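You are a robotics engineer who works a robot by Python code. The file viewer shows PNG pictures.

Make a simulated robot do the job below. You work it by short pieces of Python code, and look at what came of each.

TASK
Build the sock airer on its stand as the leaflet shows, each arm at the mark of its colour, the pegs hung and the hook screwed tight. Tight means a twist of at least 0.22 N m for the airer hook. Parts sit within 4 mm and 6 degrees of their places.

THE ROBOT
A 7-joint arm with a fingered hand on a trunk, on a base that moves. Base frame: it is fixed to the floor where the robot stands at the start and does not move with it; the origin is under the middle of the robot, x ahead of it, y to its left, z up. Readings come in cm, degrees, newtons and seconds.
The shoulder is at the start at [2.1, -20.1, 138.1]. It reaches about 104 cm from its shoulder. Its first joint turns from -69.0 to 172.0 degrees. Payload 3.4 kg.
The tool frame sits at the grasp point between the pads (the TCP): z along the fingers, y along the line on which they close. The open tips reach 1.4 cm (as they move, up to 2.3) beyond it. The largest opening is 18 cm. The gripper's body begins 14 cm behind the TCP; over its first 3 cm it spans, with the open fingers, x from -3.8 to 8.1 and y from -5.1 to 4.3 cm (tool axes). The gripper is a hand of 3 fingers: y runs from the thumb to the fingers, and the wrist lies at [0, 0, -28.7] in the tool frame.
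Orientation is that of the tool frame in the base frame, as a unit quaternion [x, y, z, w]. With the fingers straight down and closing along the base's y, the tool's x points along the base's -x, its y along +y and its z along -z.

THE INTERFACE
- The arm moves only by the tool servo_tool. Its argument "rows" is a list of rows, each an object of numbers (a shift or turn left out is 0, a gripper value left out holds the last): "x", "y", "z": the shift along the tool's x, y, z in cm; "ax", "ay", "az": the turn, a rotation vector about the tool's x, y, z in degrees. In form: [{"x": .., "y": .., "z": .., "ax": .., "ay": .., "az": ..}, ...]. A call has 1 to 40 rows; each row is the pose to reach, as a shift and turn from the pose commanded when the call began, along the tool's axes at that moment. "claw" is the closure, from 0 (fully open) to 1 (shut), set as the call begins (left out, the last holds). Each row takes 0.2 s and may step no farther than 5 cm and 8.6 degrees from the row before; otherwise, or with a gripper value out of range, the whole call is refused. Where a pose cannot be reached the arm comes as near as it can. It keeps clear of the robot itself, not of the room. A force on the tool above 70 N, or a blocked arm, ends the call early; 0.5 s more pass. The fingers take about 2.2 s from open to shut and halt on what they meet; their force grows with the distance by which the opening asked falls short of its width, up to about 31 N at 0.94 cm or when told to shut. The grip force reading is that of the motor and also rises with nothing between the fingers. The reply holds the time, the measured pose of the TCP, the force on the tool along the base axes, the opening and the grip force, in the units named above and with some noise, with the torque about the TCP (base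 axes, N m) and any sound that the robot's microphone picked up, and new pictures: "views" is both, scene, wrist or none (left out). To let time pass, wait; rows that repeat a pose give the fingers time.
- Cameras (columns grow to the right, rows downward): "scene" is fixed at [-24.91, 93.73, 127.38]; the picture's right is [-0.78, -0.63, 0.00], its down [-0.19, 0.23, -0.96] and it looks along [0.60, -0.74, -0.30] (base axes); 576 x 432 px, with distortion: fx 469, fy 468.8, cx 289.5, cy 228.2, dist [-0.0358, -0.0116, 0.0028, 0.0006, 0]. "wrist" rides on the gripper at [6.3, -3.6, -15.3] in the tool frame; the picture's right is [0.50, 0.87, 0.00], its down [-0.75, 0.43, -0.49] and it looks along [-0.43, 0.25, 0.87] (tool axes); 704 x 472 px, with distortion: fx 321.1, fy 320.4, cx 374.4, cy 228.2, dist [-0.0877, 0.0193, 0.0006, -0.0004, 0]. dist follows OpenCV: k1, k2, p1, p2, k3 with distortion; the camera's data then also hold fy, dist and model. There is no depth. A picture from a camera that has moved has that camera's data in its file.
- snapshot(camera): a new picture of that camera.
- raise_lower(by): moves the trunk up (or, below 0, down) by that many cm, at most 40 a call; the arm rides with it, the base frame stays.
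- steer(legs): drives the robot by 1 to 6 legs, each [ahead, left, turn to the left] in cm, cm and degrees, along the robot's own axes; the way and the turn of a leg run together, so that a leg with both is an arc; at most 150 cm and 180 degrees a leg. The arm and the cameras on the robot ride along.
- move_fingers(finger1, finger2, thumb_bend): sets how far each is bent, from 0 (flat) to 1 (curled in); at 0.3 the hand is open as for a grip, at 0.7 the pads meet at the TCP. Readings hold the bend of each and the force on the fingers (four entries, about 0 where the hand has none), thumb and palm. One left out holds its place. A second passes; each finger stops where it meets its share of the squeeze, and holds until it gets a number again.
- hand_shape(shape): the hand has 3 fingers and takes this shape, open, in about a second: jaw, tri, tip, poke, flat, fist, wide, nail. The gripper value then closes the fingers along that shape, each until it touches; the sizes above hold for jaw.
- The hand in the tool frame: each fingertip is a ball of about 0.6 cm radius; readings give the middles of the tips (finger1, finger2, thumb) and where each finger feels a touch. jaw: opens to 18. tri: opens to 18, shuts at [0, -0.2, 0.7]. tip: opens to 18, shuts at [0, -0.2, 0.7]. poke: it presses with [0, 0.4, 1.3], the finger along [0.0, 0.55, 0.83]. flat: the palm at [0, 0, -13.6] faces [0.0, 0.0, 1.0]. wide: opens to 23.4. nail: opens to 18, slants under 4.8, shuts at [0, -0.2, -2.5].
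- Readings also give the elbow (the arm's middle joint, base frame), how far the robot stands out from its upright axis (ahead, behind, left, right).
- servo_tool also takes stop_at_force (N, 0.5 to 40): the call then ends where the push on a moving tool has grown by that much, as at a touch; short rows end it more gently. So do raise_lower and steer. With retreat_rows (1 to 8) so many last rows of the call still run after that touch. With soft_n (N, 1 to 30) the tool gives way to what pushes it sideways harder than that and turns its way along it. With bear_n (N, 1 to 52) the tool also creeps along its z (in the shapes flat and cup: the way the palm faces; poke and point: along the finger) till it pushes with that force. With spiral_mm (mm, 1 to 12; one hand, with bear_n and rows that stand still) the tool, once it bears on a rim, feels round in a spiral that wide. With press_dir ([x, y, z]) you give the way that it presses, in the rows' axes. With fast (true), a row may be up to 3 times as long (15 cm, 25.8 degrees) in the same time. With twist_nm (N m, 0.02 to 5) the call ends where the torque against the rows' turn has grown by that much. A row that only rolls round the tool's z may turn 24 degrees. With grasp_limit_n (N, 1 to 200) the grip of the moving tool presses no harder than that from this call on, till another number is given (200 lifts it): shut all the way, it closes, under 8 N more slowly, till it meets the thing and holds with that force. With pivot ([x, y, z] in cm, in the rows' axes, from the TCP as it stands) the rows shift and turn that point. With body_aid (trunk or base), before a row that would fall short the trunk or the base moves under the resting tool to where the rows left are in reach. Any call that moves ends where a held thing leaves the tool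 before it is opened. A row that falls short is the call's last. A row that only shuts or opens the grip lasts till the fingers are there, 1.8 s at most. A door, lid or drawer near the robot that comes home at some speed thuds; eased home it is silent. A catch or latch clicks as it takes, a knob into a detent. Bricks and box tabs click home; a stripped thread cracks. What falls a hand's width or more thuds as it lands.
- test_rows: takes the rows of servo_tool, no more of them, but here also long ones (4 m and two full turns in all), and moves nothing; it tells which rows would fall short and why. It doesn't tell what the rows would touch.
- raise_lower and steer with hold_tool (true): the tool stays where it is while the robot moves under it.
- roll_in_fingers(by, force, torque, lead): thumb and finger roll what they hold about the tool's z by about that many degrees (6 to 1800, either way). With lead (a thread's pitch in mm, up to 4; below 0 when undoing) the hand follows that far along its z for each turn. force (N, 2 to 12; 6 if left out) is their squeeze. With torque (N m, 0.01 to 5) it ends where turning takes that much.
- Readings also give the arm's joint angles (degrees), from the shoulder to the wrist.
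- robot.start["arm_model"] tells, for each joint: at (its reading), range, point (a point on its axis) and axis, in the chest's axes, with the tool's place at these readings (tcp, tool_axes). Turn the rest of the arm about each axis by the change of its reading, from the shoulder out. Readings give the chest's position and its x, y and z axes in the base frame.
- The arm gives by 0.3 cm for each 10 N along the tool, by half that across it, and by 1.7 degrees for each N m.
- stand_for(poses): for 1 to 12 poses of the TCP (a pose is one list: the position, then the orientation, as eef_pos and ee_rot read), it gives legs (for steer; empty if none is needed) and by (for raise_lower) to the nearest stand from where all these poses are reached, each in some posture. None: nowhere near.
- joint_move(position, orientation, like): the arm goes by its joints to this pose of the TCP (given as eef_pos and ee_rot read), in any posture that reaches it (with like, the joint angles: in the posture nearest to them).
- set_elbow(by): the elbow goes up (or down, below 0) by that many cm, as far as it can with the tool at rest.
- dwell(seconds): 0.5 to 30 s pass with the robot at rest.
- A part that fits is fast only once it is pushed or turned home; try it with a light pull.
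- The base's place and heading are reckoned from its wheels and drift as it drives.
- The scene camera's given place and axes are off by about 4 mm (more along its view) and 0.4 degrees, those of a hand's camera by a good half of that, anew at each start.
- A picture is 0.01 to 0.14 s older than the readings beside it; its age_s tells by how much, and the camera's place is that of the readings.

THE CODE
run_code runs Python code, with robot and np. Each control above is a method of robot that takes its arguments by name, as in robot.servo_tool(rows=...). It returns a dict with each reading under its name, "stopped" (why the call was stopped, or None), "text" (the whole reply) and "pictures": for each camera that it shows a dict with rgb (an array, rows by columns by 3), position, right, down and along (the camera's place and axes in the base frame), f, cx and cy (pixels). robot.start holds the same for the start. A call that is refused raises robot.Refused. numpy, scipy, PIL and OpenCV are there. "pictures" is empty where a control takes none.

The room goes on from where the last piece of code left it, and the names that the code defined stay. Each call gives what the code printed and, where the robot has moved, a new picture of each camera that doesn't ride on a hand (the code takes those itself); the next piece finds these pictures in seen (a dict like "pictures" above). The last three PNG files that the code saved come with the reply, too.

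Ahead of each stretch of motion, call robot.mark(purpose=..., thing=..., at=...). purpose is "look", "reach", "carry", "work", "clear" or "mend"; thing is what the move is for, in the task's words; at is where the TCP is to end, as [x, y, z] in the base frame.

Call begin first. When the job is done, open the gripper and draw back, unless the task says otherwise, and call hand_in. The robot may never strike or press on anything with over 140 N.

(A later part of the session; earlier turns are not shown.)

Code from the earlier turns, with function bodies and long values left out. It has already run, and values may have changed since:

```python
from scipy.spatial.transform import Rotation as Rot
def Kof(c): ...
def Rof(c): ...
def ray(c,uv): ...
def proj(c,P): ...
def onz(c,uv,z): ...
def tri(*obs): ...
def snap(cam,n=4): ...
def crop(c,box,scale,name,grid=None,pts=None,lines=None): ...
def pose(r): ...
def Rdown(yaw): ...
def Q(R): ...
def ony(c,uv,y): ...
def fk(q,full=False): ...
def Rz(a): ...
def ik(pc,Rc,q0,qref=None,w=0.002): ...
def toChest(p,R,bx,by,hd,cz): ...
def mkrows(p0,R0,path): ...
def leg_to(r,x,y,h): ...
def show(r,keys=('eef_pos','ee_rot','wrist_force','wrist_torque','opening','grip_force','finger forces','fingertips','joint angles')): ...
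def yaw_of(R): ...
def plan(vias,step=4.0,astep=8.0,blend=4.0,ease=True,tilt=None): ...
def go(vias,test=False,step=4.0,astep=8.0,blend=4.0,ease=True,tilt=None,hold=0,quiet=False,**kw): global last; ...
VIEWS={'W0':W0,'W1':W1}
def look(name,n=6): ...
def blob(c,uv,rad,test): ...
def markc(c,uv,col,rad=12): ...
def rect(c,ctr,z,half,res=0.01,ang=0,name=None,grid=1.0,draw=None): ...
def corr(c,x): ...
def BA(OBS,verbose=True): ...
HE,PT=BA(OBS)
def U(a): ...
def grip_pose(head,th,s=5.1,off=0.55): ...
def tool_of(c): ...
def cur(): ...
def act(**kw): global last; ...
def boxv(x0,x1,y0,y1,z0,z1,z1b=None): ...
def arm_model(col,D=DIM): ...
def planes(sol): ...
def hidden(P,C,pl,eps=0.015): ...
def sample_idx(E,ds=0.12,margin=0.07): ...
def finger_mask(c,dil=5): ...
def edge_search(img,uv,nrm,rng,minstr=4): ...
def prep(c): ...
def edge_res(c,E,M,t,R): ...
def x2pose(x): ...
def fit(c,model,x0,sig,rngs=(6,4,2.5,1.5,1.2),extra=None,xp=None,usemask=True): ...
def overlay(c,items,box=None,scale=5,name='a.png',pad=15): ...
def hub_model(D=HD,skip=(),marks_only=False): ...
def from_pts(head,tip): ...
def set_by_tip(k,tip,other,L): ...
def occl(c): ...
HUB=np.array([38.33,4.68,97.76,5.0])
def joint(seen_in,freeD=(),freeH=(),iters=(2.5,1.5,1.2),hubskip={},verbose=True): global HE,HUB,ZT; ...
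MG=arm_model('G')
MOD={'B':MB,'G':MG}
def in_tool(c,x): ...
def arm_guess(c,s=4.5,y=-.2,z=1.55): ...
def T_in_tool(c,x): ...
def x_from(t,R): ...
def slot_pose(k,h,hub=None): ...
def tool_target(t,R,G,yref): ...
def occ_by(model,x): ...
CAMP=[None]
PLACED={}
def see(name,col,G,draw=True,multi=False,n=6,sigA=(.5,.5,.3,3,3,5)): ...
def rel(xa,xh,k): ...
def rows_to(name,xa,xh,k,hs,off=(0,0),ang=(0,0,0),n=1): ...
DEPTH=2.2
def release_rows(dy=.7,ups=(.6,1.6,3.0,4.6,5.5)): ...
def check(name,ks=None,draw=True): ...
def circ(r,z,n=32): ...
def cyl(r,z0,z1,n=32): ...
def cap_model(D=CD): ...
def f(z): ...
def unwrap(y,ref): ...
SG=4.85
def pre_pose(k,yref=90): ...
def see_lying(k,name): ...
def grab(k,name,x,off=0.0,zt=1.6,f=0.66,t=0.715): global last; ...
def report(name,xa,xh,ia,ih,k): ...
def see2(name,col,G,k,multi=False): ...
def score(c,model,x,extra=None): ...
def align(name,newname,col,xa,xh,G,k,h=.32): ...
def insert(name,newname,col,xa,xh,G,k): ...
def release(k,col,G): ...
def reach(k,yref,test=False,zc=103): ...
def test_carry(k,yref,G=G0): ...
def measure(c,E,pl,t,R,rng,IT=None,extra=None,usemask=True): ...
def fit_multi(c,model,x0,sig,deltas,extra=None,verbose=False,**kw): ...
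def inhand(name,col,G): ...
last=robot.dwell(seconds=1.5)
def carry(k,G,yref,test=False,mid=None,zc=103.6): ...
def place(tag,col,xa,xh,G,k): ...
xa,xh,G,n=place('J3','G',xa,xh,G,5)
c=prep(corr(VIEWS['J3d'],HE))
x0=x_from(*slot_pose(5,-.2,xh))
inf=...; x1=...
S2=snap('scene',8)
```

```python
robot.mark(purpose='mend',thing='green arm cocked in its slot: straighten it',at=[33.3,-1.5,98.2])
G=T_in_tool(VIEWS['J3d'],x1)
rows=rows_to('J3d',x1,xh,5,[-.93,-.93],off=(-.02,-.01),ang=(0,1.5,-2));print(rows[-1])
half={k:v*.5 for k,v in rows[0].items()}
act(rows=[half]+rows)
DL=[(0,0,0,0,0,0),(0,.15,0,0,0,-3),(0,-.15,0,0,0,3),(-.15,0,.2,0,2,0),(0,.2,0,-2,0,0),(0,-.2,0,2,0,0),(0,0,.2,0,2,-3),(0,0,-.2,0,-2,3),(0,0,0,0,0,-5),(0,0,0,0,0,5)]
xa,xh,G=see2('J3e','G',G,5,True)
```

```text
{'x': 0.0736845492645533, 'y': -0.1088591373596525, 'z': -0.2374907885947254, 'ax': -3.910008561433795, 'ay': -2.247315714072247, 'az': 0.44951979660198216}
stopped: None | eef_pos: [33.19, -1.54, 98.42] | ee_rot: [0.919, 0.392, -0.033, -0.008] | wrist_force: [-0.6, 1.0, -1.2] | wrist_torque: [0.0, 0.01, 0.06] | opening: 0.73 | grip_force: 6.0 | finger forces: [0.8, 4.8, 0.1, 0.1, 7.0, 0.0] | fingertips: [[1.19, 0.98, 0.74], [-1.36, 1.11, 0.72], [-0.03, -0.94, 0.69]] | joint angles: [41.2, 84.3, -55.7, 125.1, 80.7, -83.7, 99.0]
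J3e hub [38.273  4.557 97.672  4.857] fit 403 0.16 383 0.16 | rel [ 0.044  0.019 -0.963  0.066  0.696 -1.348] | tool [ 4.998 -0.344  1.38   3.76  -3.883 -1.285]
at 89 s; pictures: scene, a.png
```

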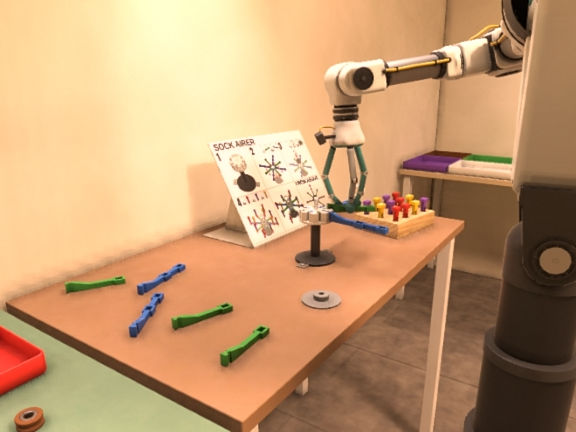

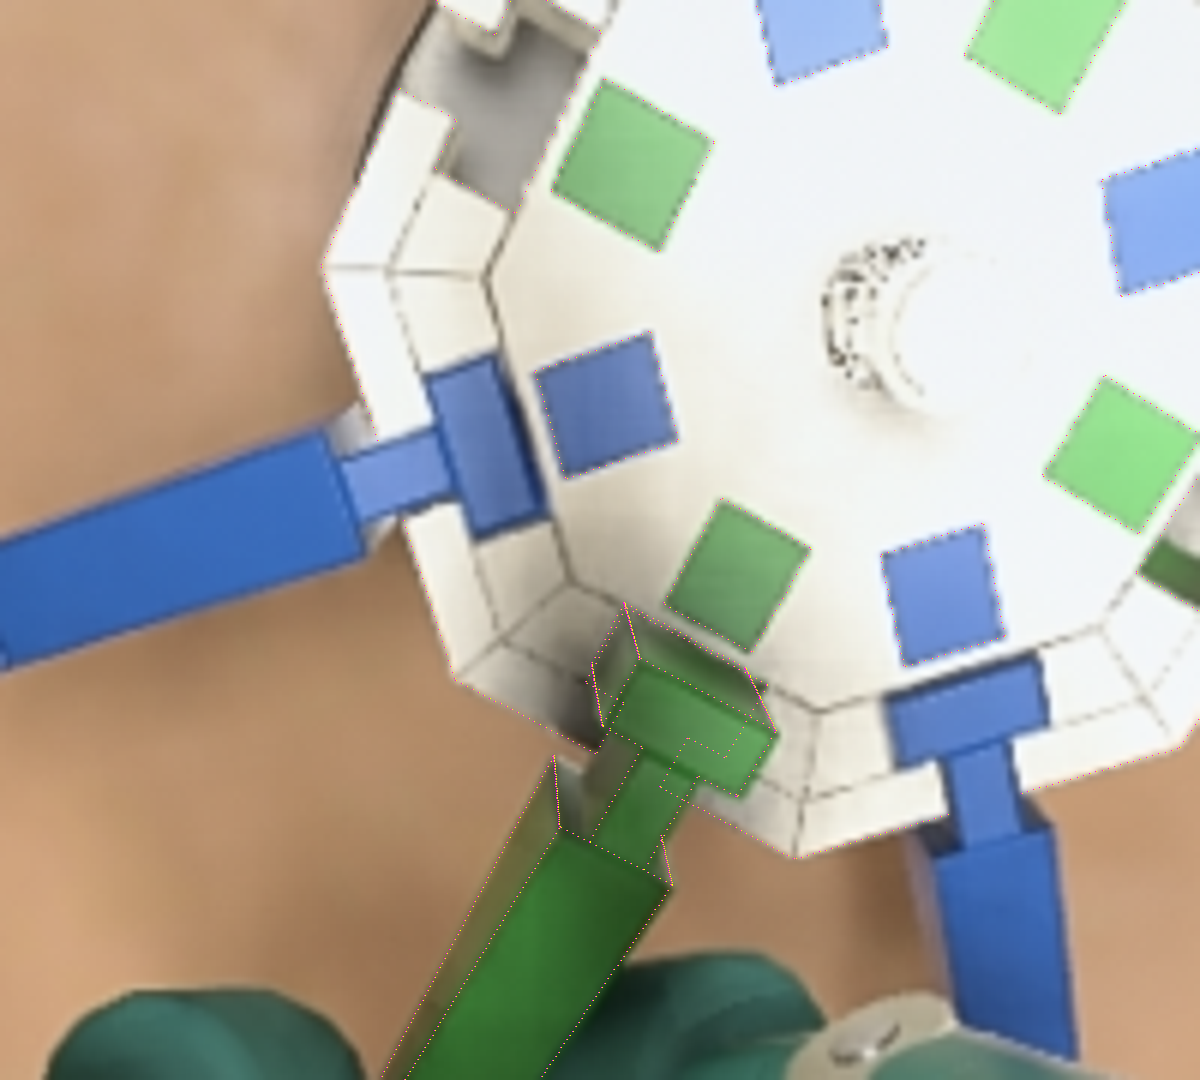

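```python
robot.mark(purpose='work',thing='green arm: slide its root down the slot',at=[33.2,-1.4,97.0])
rows=rows_to('J3e',xa,xh,5,[-1.0,-1.2,-1.45,-1.7,-1.9,-2.05,-2.2,-2.3],off=(-.02,-.08),ang=(0,.3,-.5))
act(rows=rows,stop_at_force=2.5)
xa,xh,G=see2('J3f','G',G,5,True)
```

```text
stopped: stopped in row 6: the force on the tool changed by as much as was asked; the commanded pose now lies on the row's line, as far along as the tool got | eef_pos: [33.17, -1.53, 97.75] | ee_rot: [0.919, 0.393, -0.033, 0.0] | wrist_force: [0.6, 1.1, 0.7] | wrist_torque: [0.01, -0.03, -0.01] | opening: 0.73 | grip_force: 7.7 | finger forces: [3.5, 4.6, 0.0, 0.1, 7.7, 0.0] | fingertips: [[1.34, 0.86, 0.79], [-1.34, 0.98, 0.82], [-0.03, -0.94, 0.69]] | joint angles: [40.4, 84.0, -56.2, 125.6, 78.7, -83.2, 99.9]
J3f hub [38.334  4.672 97.739  4.876] fit 400 0.16 368 0.14 | rel [-0.065  0.027 -0.938 -0.12   7.311  1.198] | tool [  5.077  -0.329   0.667   3.627 -10.581  -2.86 ]
at 91 s; pictures: scene, a.png
```

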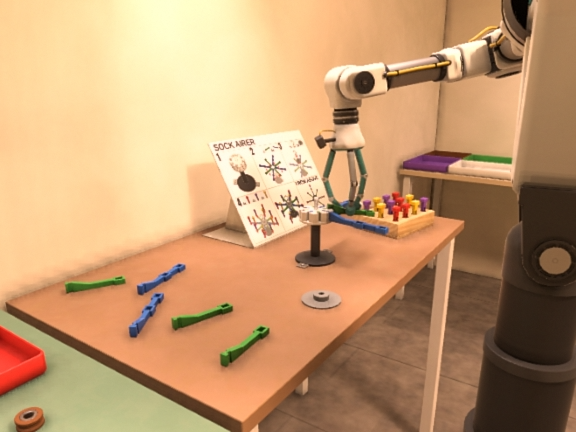

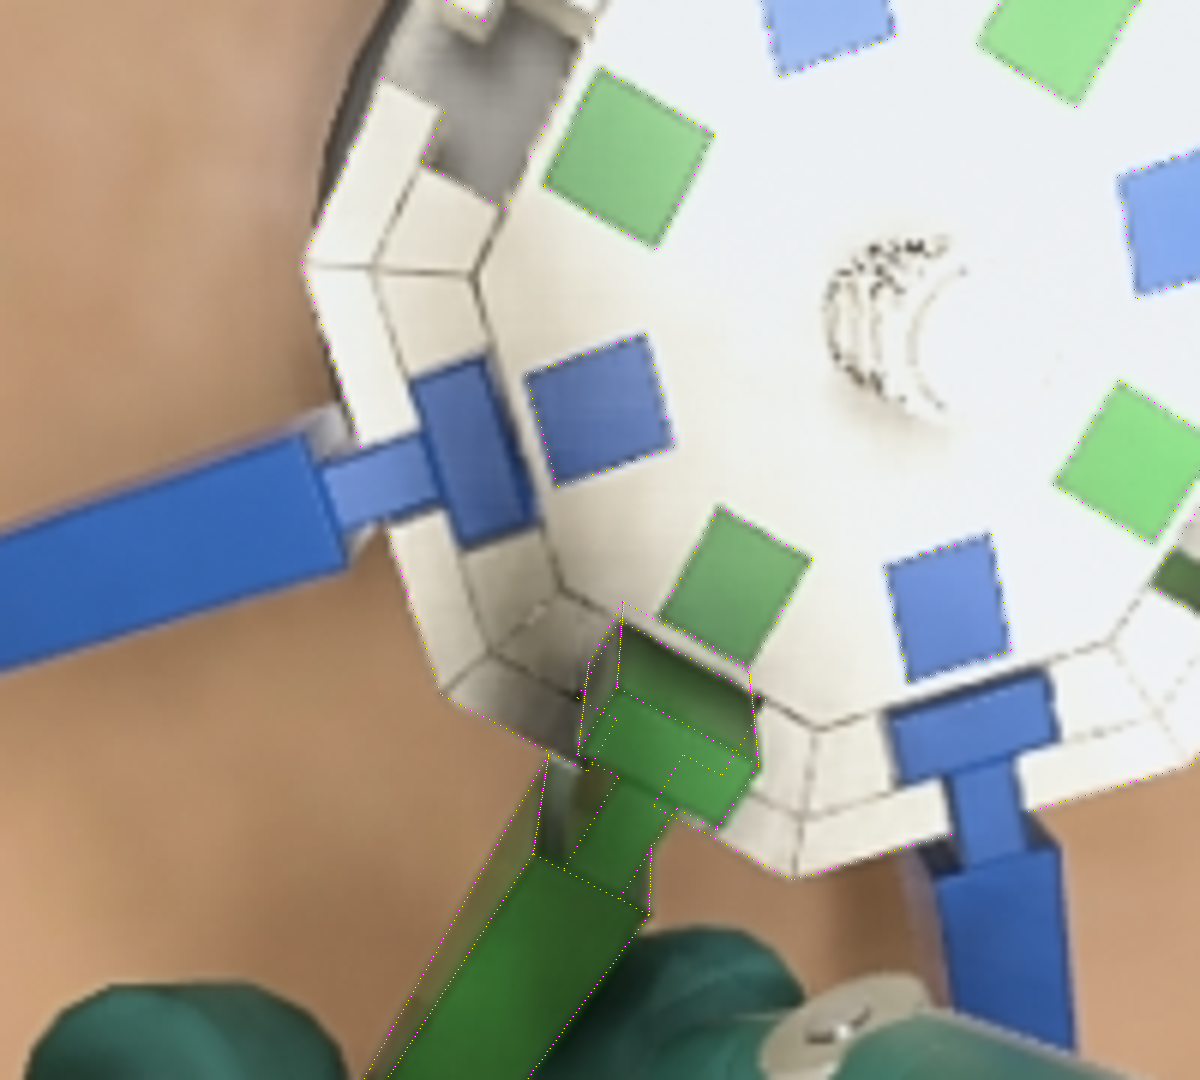

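```python
rows,pe=release_rows(.55,ups=(.6,1.6,3.0,4.2))
robot.mark(purpose='mend',thing='green arm half in its slot: let go to press it home',at=pe.tolist())
act(rows=rows,claw=0.83,stop_at_force=6)
def see_slot(name,col,k,h0,pitch=(2,5,8)):
    c=prep(corr(look(name,6),HE));CAMP[0]=c['position']
    pl=dict(PLACED);pl[k]=col
    oc=[occ_by(MOD[cc],x_from(*slot_pose(kk,-DEPTH if kk!=k else h0))) for kk,cc in pl.items()];ex=lambda P:np.any([o(P) for o in oc],0);mh=hub_model(skip=tuple(pl))
    xh,ih=fit(c,hub_model(marks_only=True),[*HUB,0,0],[.4,.4,.08,1,.2,.2],rngs=(7,5,3),extra=ex,usemask=False)
    xh,ih=fit(c,mh,xh,[.4,.4,.08,1,.2,.2],rngs=(2.5,1.5,1.2),extra=ex,xp=[*HUB,0,0])
    x0=x_from(*slot_pose(k,h0,xh))
    xa,ia=fit_multi(c,MOD[col],x0,[.06,.06,1,4,8,4],[(0,0,dz,d,pt,0) for dz in(0,-2.2-h0) for d in(-3,0,3) for pt in pitch])
    print(name,'hub',xh[:4],ih['n'],ih['med'],'rel',rel(xa,xh,k),ia['n'],ia['med']);overlay(c,[(mh,xh),(MOD[col],xa)],scale=4);return xa,xh
xa,xh=see_slot('C3','G',5,-.95)
```

```text
stopped: None | eef_pos: [33.52, -1.85, 101.93] | ee_rot: [0.919, 0.392, -0.033, 0.0] | wrist_force: [-0.9, 0.9, -0.5] | wrist_torque: [-0.01, 0.0, -0.03] | opening: 3.11 | grip_force: 0.1 | finger forces: [0.0, 0.0, 0.1, 0.0, 0.0, 0.0] | fingertips: [[1.87, 1.05, 0.64], [-1.76, 1.09, 0.8], [0.08, -2.19, 0.65]] | joint angles: [43.6, 85.2, -52.7, 126.6, 83.4, -88.1, 99.4]
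C3 hub [38.296  4.675 97.699  4.825] 374 0.13 rel [-0.11   0.021 -0.786  0.11   7.51   1.858] 392 0.16
at 94 s; pictures: scene, a.png
```

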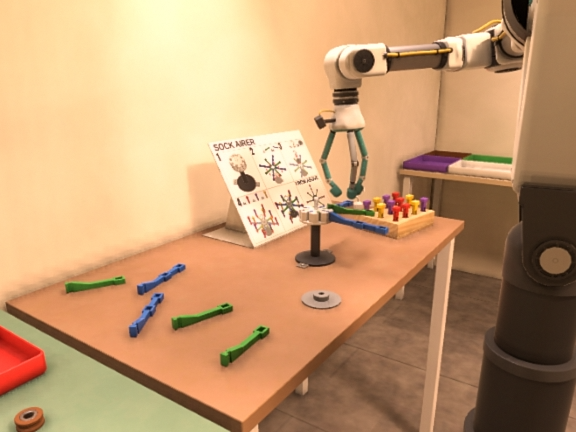

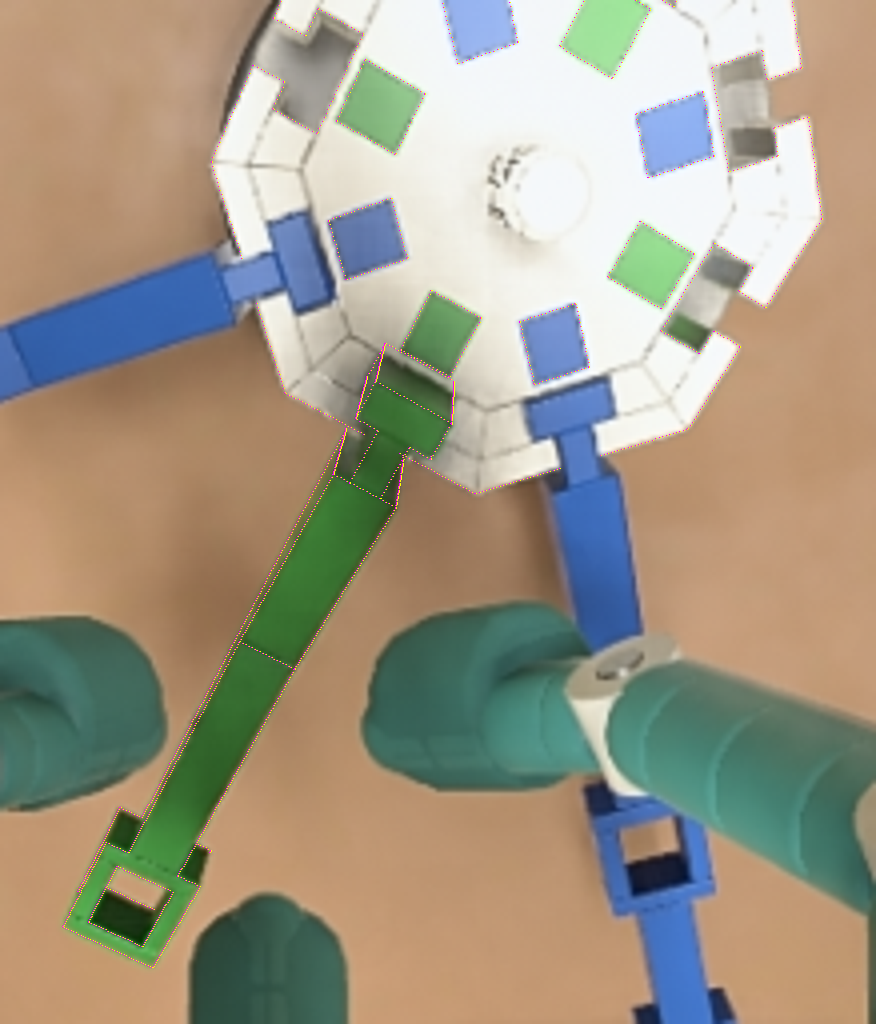

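```python
a5=xh[3]+225;pp=xh[:3]+3.25*U(a5)
robot.mark(purpose='mend',thing='green arm: press its root home',at=[pp[0],pp[1],99.1])
go([(pp[0],pp[1],102.2,20),(pp[0],pp[1],101.3,20)],blend=1,step=1.5,claw=1.0,grasp_limit_n=10)
c=prep(corr(look('C3b'),HE));xa1,ia=fit(c,MG,xa,[.3,.3,.3,2,2,2]);t,Ra=x2pose(xa1);p,R=tool_of(VIEWS['C3b']);print('head top in tool',R.T@(t+Ra@[0,0,2.1]-p),ia['n'],ia['med'])
overlay(c,[(MG,xa1)],pad=70,scale=4)
```

```text
stopped: None | eef_pos: [36.3, 2.07, 101.3] | ee_rot: [0.985, 0.174, -0.004, -0.001] | wrist_force: [0.3, 0.6, -0.4] | wrist_torque: [0.0, -0.03, 0.02] | opening: 0.0 | grip_force: 10.1 | finger forces: [0.0, 0.0, 0.1, 0.0, 0.0, 0.1] | fingertips: [[0.51, 0.25, 0.72], [-0.36, 0.27, 0.81], [-0.06, -0.4, 0.65]] | joint angles: [43.8, 79.2, -52.0, 125.4, 79.2, -88.6, 128.7]
head top in tool [-0.25  -0.177  2.385] 25 0.23
at 96 s; pictures: scene, a.png
```

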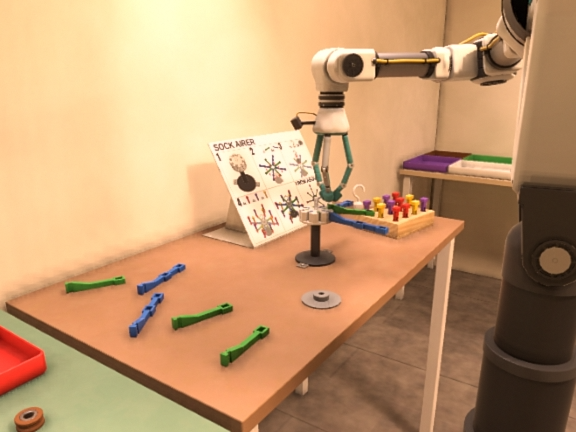

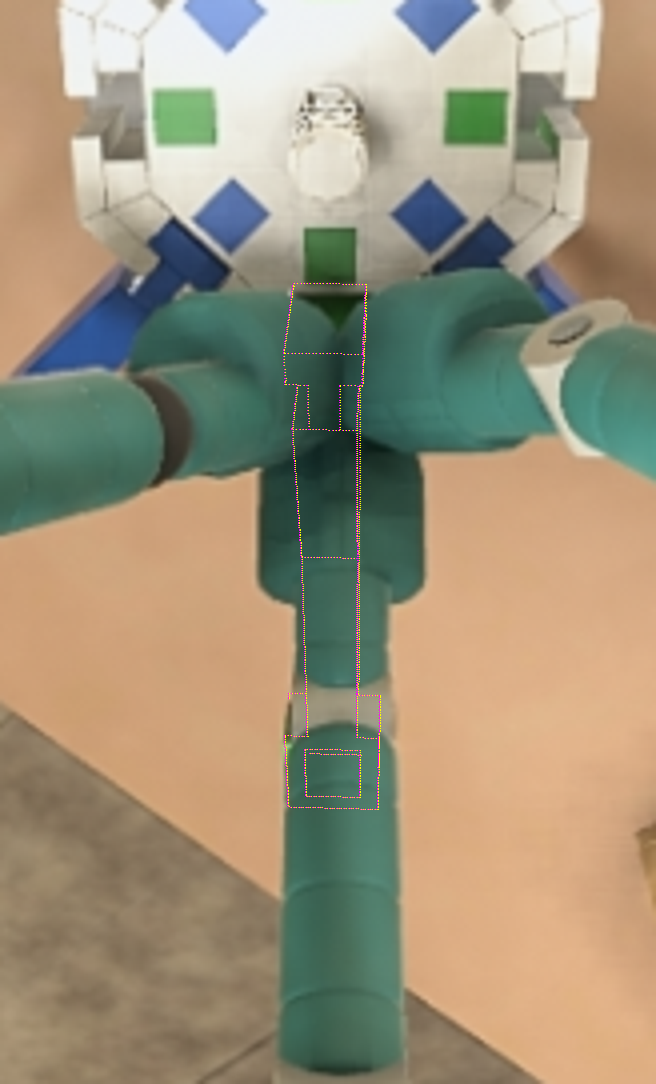

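```python
rows=[dict(x=-.08,y=-.12,z=z) for z in(.3,.6,.85,1.05,1.25,1.45,1.65,1.85,2.0,2.15,2.3)]
act(rows=rows,stop_at_force=8);print(last.get('touch'))
S2=snap('scene',8);crop(S2,(290,170,400,250),12,'a.png',grid=10)
```

```text
stopped: None | eef_pos: [36.07, 2.27, 99.21] | ee_rot: [0.985, 0.173, -0.003, 0.003] | wrist_force: [-1.3, -0.9, 5.1] | wrist_torque: [0.0, 0.05, 0.02] | opening: 0.0 | grip_force: 9.9 | finger forces: [0.0, 0.1, 0.0, 0.1, 0.0, 0.0] | fingertips: [[0.51, 0.25, 0.72], [-0.31, 0.33, 0.87], [-0.06, -0.4, 0.65]] | joint angles: [41.8, 78.4, -53.3, 124.9, 76.3, -86.6, 129.1]
None
at 98 s; pictures: scene, a.png
```

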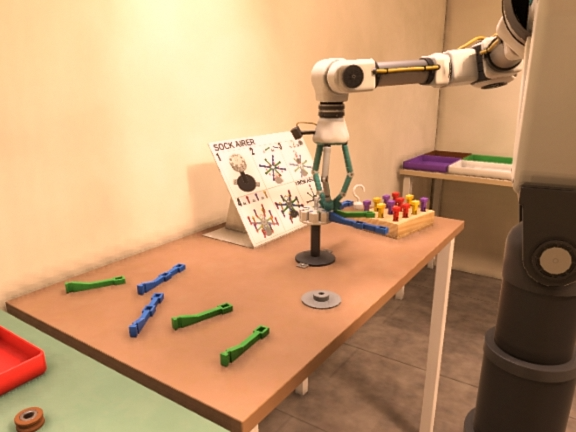

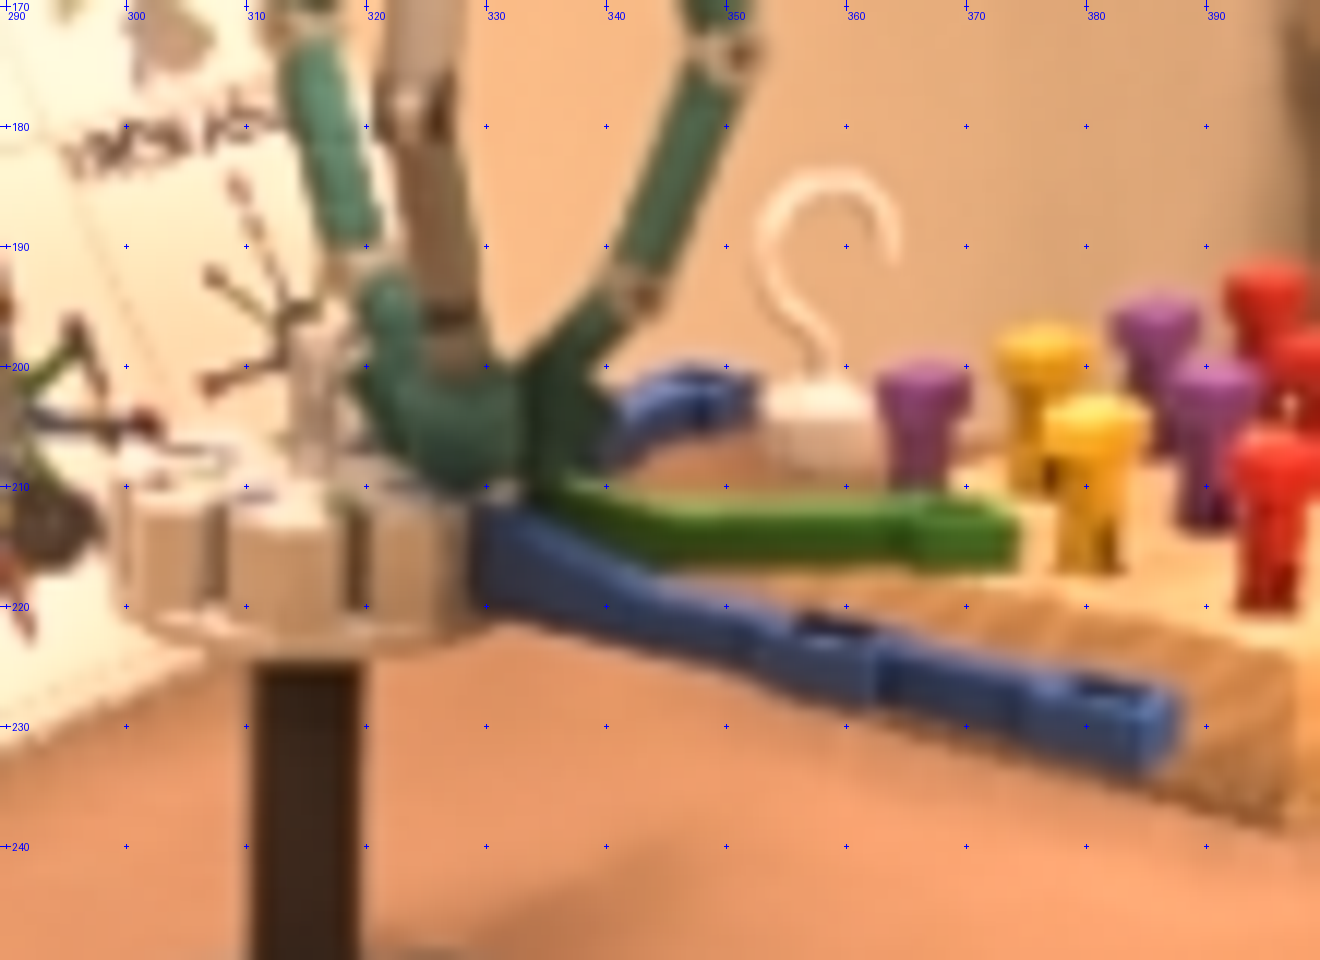

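```python
PLACED[5]='G'
p,R,y=cur();robot.mark(purpose='clear',thing='green arm pressed home',at=[p[0]-1,p[1]+1,104])
go([(p[0],p[1],101,y),(p[0]-1,p[1]+1,104,y+25)],blend=1,step=2,claw=0.83,grasp_limit_n=20)
check('C3c',[5,4,6])
```

```text
stopped: None | eef_pos: [35.14, 3.19, 103.8] | ee_rot: [0.924, 0.382, 0.002, 0.001] | wrist_force: [-0.7, -0.8, -0.7] | wrist_torque: [0.03, -0.03, -0.02] | opening: 3.01 | grip_force: 0.0 | finger forces: [0.1, 0.1, 0.0, 0.0, 0.1, 0.1] | fingertips: [[1.88, 1.12, 0.59], [-1.93, 1.07, 0.76], [0.0, -2.19, 0.76]] | joint angles: [45.2, 80.2, -50.2, 129.2, 81.2, -90.7, 106.7]
hub [38.199  4.587 97.788  4.943 -0.008  0.022] 420 0.11
5 rel [-0.018 -0.002 -2.259 -0.1    1.988  0.678] 383 0.13
4 rel [-0.033  0.013 -2.256 -0.138  1.785  0.487] 274 0.23
6 rel [-0.015  0.028 -2.222 -0.029  2.302  0.312] 378 0.13
at 100 s; pictures: scene, a.png
```

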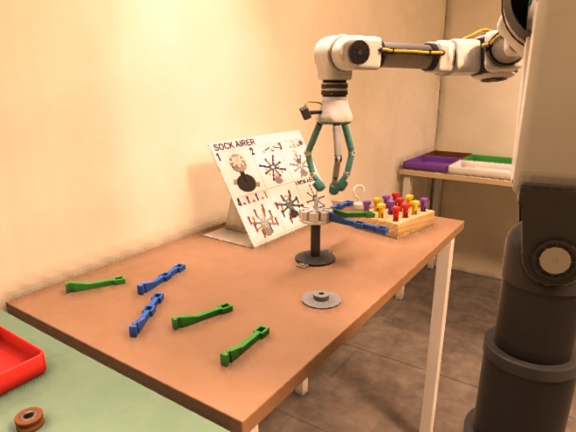

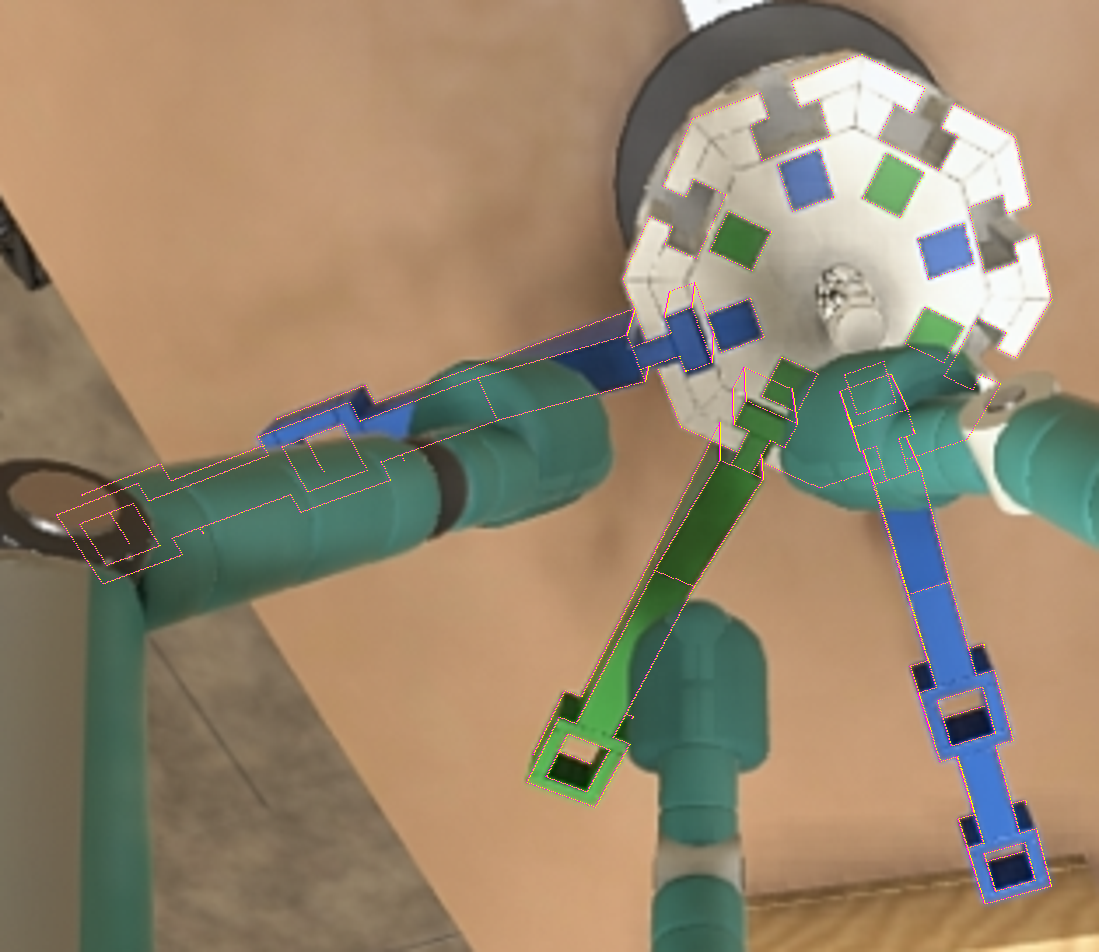

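```python
def grab(k,name,x,off=0.0,zt=1.48,f=0.66,t=0.735):
    global last
    p,R=tool_of(VIEWS[name]);h0=p[2]-x[2];path=[]
    hs=list(np.linspace(h0,3.0,max(2,int(np.ceil((h0-3.0)/.6))+1))[1:])
    for h,o in [(h,.45) for h in hs]+[(2.6,.45),(2.25,.42),(1.95,.33),(1.72,.18),(1.58,off+.05),(zt,off)]:
        g,yw=grip_pose(x,x[3],SG,o);path.append(([g[0],g[1],x[2]+h],Rdown(yw)))
    act(rows=mkrows(p,R,path),stop_at_force=2.5)
    c=corr(look(name+'b',3),HE);x1,inf=fit_multi(c,MOD[k[0]],x,[.5,.5,.12,3,.3,.3],[(0,0,0,0),(0,.2,0,0),(0,-.2,0,0)]);it=in_tool(VIEWS[name+'b'],x1);print('before closing',np.r_[it],inf['n'],inf['med'])
    dz=it[0][2]-1.55;dy=it[0][1]+it[0][0]*np.tan(np.radians(it[1]))+off
    if (dz>.12 and last['stopped'] is None) or abs(dy)>.2:
        act(rows=[dict(y=float(dy),z=float(max(0,dz) if last['stopped'] is None else 0))],stop_at_force=2.5)
    last=robot.move_fingers(finger1=f,finger2=f,thumb_bend=t);show(last);print(last.get('touch'),last['bend'])
    c=corr(look(name+'c'),HE)
    x2,inf=fit_multi(c,MOD[k[0]],x1,[.6,.6,.12,4,1,4],[(0,b,0,cc,0,rl) for b in(-.2,0,.2) for cc in(-2,2) for rl in(-3,2)],rngs=(4,2.5,1.5,1.2));print('held',np.r_[in_tool(VIEWS[name+'c'],x2)],inf['n'],inf['med'])
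    overlay(c,[(MOD[k[0]],x2)],pad=30,scale=3.5,name='b.png');return T_in_tool(VIEWS[name+'c'],x2)
HUB[:3]=[38.32,4.62,97.73]
reach('G2',80);x=see_lying('G2','P4')
```

```text
stopped: None | eef_pos: [37.28, 43.28, 89.6] | ee_rot: [0.774, 0.633, -0.003, -0.006] | wrist_force: [0.4, 0.3, 0.2] | wrist_torque: [0.03, -0.02, -0.03] | opening: 3.01 | grip_force: 0.1 | finger forces: [0.0, 0.0, 0.0, 0.0, 0.1, 0.0] | fingertips: [[1.88, 1.12, 0.59], [-1.93, 1.07, 0.76], [0.0, -2.19, 0.76]] | joint angles: [57.3, 22.0, -77.0, 96.7, 60.3, -92.7, 97.0]
G2 lying [  37.737   47.897   85.021 -101.151   -0.099   -0.171] 412 0.17 in tool (array([ 4.74 , -0.406,  4.682]), np.float64(0.13463430176033556), np.float64(0.1109974214777892), np.float64(-0.4905347550073097))
at 103 s; pictures: scene, a.png
```

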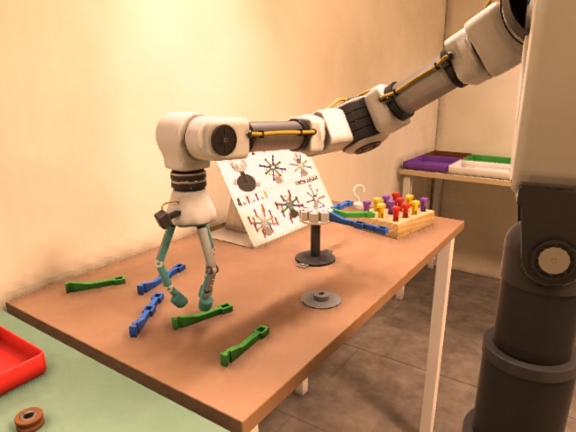

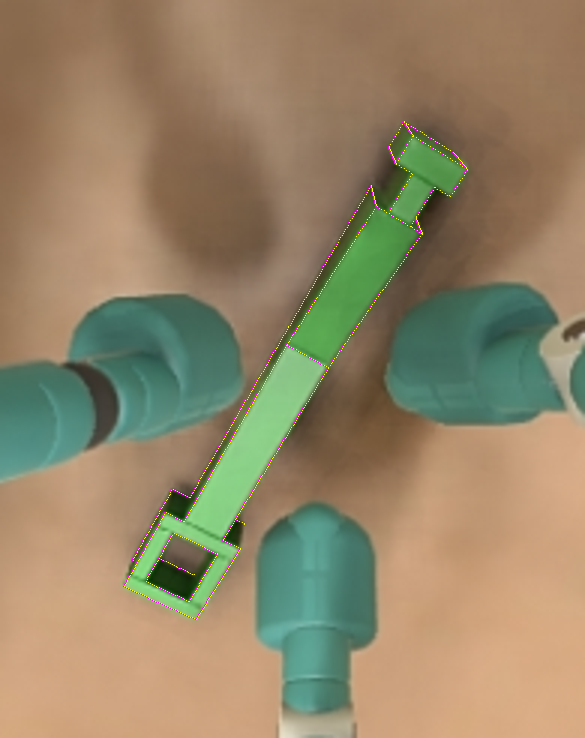

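```python
G=grab('G2','P4',x,f=0.658,t=0.735)
carry(1,G,230,test=True)
```

```text
stopped: None | eef_pos: [36.9, 43.11, 86.64] | ee_rot: [0.771, 0.637, 0.0, 0.003] | wrist_force: [-0.3, 0.1, 0.1] | wrist_torque: [-0.01, 0.0, -0.01] | opening: 3.01 | grip_force: 0.0 | finger forces: [0.1, 0.1, 0.1, 0.0, 0.0, 0.0] | fingertips: [[1.88, 1.12, 0.59], [-1.93, 1.07, 0.76], [0.0, -2.19, 0.76]] | joint angles: [55.2, 21.2, -78.8, 94.8, 57.1, -90.3, 96.4]
before closing [ 4.787 -0.046  1.661 -0.257  0.211  0.684] 435 0.13
stopped: None | eef_pos: [36.92, 43.13, 86.67] | ee_rot: [0.771, 0.637, 0.001, 0.004] | wrist_force: [0.0, -1.1, 1.4] | wrist_torque: [0.02, -0.01, -0.03] | opening: 0.86 | grip_force: 12.3 | finger forces: [6.2, 6.0, 0.1, 0.0, 11.8, 0.0] | fingertips: [[1.63, 1.05, 0.81], [-1.67, 1.04, 0.72], [-0.01, -0.74, 0.8]] | joint angles: [55.2, 21.2, -78.8, 94.8, 57.0, -90.3, 96.4]
[[1.58, 0.57, 0.81], [-1.6, 0.58, 0.67], [0.02, -0.43, 0.85]] [0.65, 0.65, 0.7]
held [ 4.793  0.123  1.733 -0.112  0.525  0.519] 378 0.12
[ 43.475  10.513 100.618] 229.88724923445932 [-0.52   0.524  0.002]
23 rows: every row is in reach
at 106 s; pictures: scene, b.png
```

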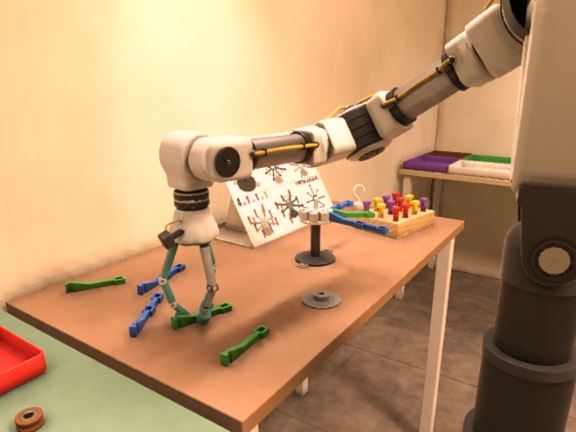

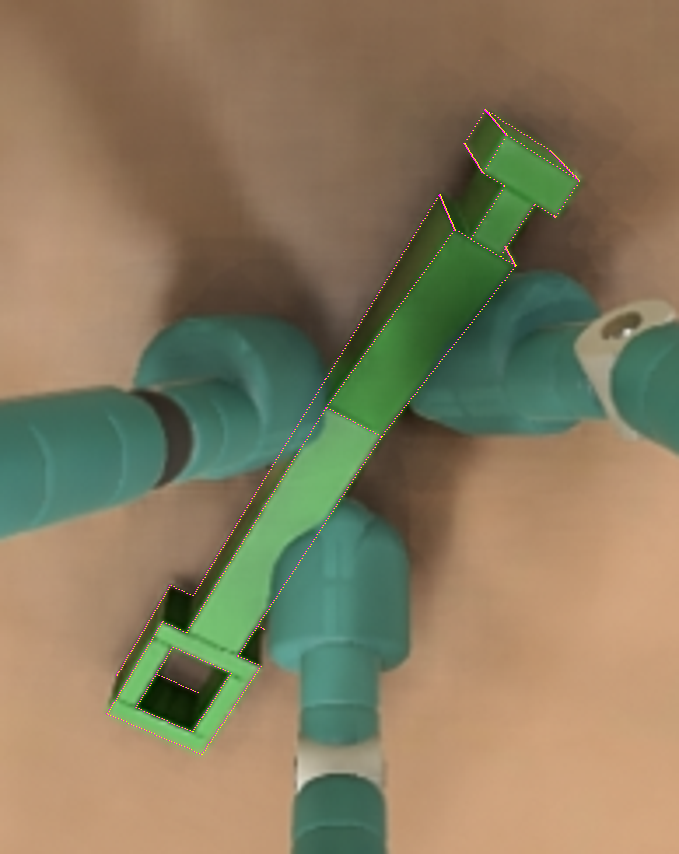

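```python
carry(1,G,230)
xa,xh,G=see2('J4a','G',G,1,True)
```

```text
[ 43.475  10.513 100.618] 229.88724923445932 [-0.52   0.524  0.002]
stopped: None | eef_pos: [43.58, 10.24, 100.36] | ee_rot: [-0.419, 0.908, 0.002, -0.007] | wrist_force: [-1.1, 0.8, -0.3] | wrist_torque: [0.03, -0.01, 0.02] | opening: 0.85 | grip_force: 12.1 | finger forces: [6.0, 5.9, 0.1, 0.0, 12.0, 0.0] | fingertips: [[1.55, 0.82, 0.76], [-1.51, 0.84, 0.65], [-0.05, -0.9, 0.88]] | joint angles: [66.2, 63.8, -73.5, 112.1, 78.9, -89.7, -77.5]
J4a hub [38.492  4.644 97.709  4.864] fit 332 0.22 439 0.17 | rel [-0.38  -0.32   0.889  0.334 -1.576  2.93 ] | tool [ 4.832 -0.105  1.848  0.618  2.06  -2.376]
at 111 s; pictures: scene, a.png
```

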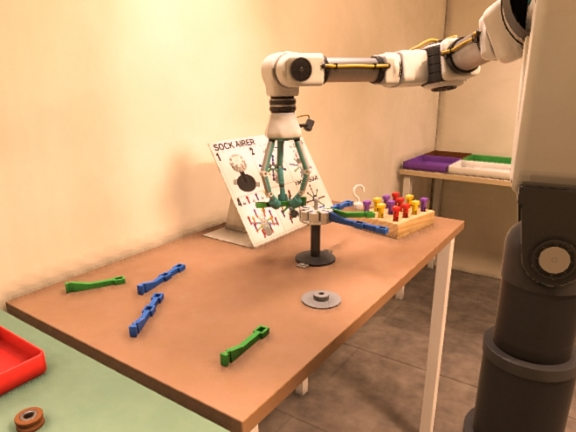

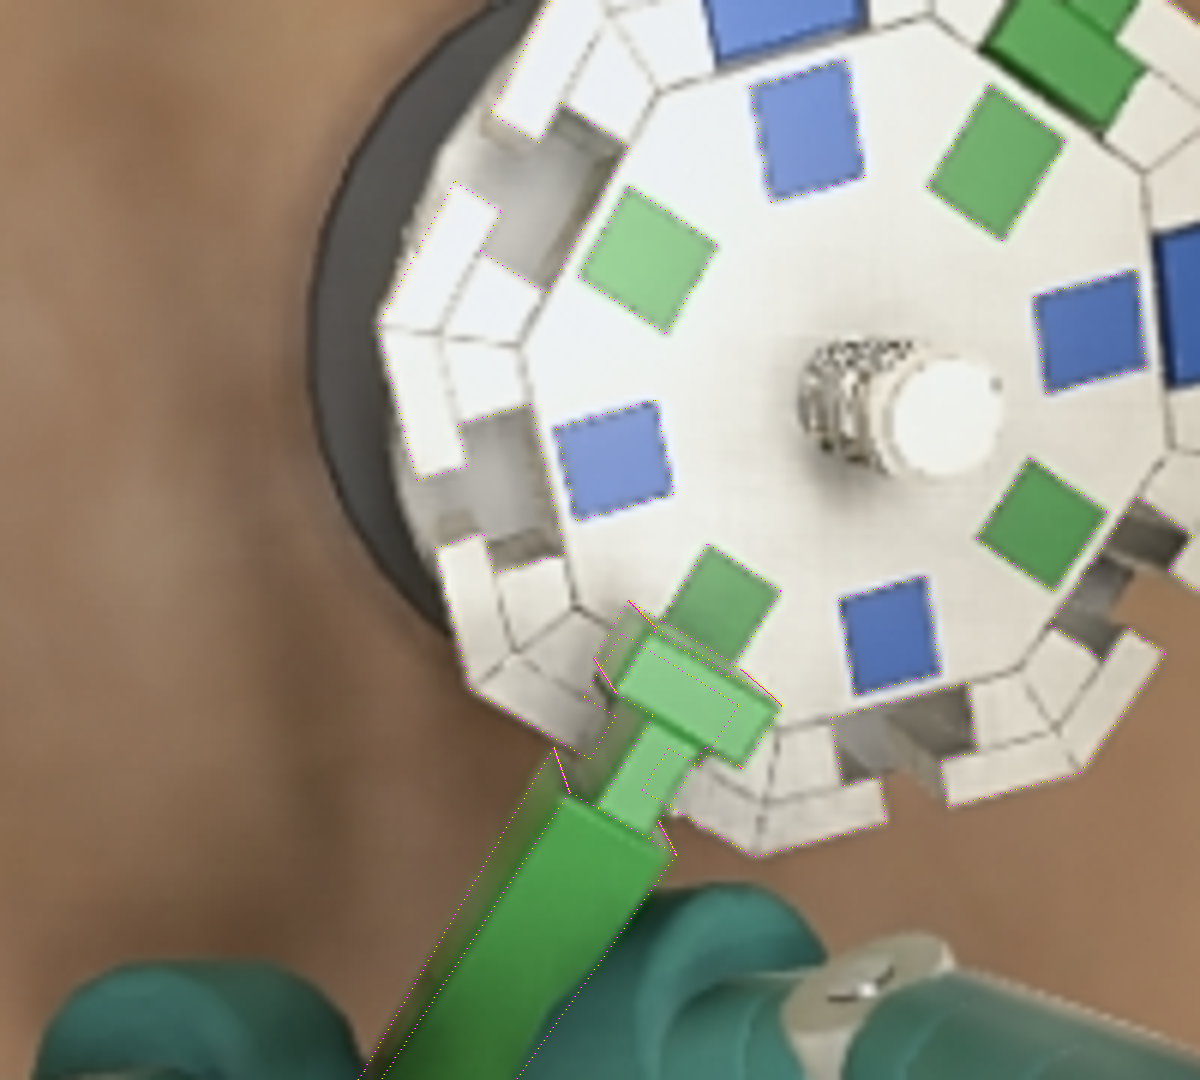

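```python
def los_starts(c,x0,dzs=(-.3,0,.3),pts=(-1.5,0,1.5)):
    out=[];t,R=x2pose(x0);C=c['position']
    for dz in dzs:
        for pt in pts:
            Ph=t+R@[0,0,2.1];Pt=t+R@[10,0,1.16]
            sh=1+dz/15;st=1+(dz+np.radians(pt)*10)/20
            Ph2=C+(Ph-C)*sh;Pt2=C+(Pt-C)*st
            a=(Pt-Ph)/np.linalg.norm(Pt-Ph);b=(Pt2-Ph2)/np.linalg.norm(Pt2-Ph2)
            R2=Rot.from_rotvec(np.cross(a,b)).as_matrix()@R;out.append(x_from(Ph2-R2@[0,0,2.1],R2))
    return out
def refine(c,model,x0,xp=None,sig=(.5,.5,.3,3,3,5),verbose=False):
    res=[]
    for xx in los_starts(c,x0):
        xx[3]=unwrap(xx[3],x0[3]);x,inf=fit(c,model,xx,sig,xp=x0 if xp is None else xp,rngs=(2.5,1.5,1.2,1.2));res.append((score(c,model,x),x,inf))
    res.sort(key=lambda a:-a[0])
    if verbose:
        for s_,x,inf in res: print(round(s_),x,inf['n'],inf['med'])
    best=res[0][0];sel=[r for r in res if r[0]>best*.97]
    return np.mean([r[1] for r in sel],0),res[0][2]
c=prep(corr(VIEWS['J4a'],HE));x3,inf=refine(c,MG,xa,verbose=True);print(np.r_[in_tool(VIEWS['J4a'],x3)])
overlay(c,[(MG,x3)],scale=7,name='b.png')
```

```text
203 [40.436  6.46  98.585 50.185 -1.663  2.825] 335 0.22
203 [40.436  6.46  98.585 50.185 -1.662  2.825] 335 0.22
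203 [40.436  6.46  98.585 50.185 -1.663  2.825] 335 0.22
203 [40.436  6.46  98.585 50.185 -1.663  2.825] 335 0.22
203 [40.436  6.46  98.585 50.185 -1.662  2.825] 335 0.22
203 [40.436  6.46  98.585 50.185 -1.663  2.826] 335 0.22
203 [40.436  6.46  98.585 50.185 -1.663  2.826] 335 0.22
168 [40.418  6.488 98.356 50.662 -0.066  2.047] 320 0.24
141 [40.48   6.562 98.479 49.384 -4.529  2.94 ] 274 0.28
[ 4.83  -0.102  1.862  0.604  2.132 -2.368]
at 111 s; pictures: b.png
```

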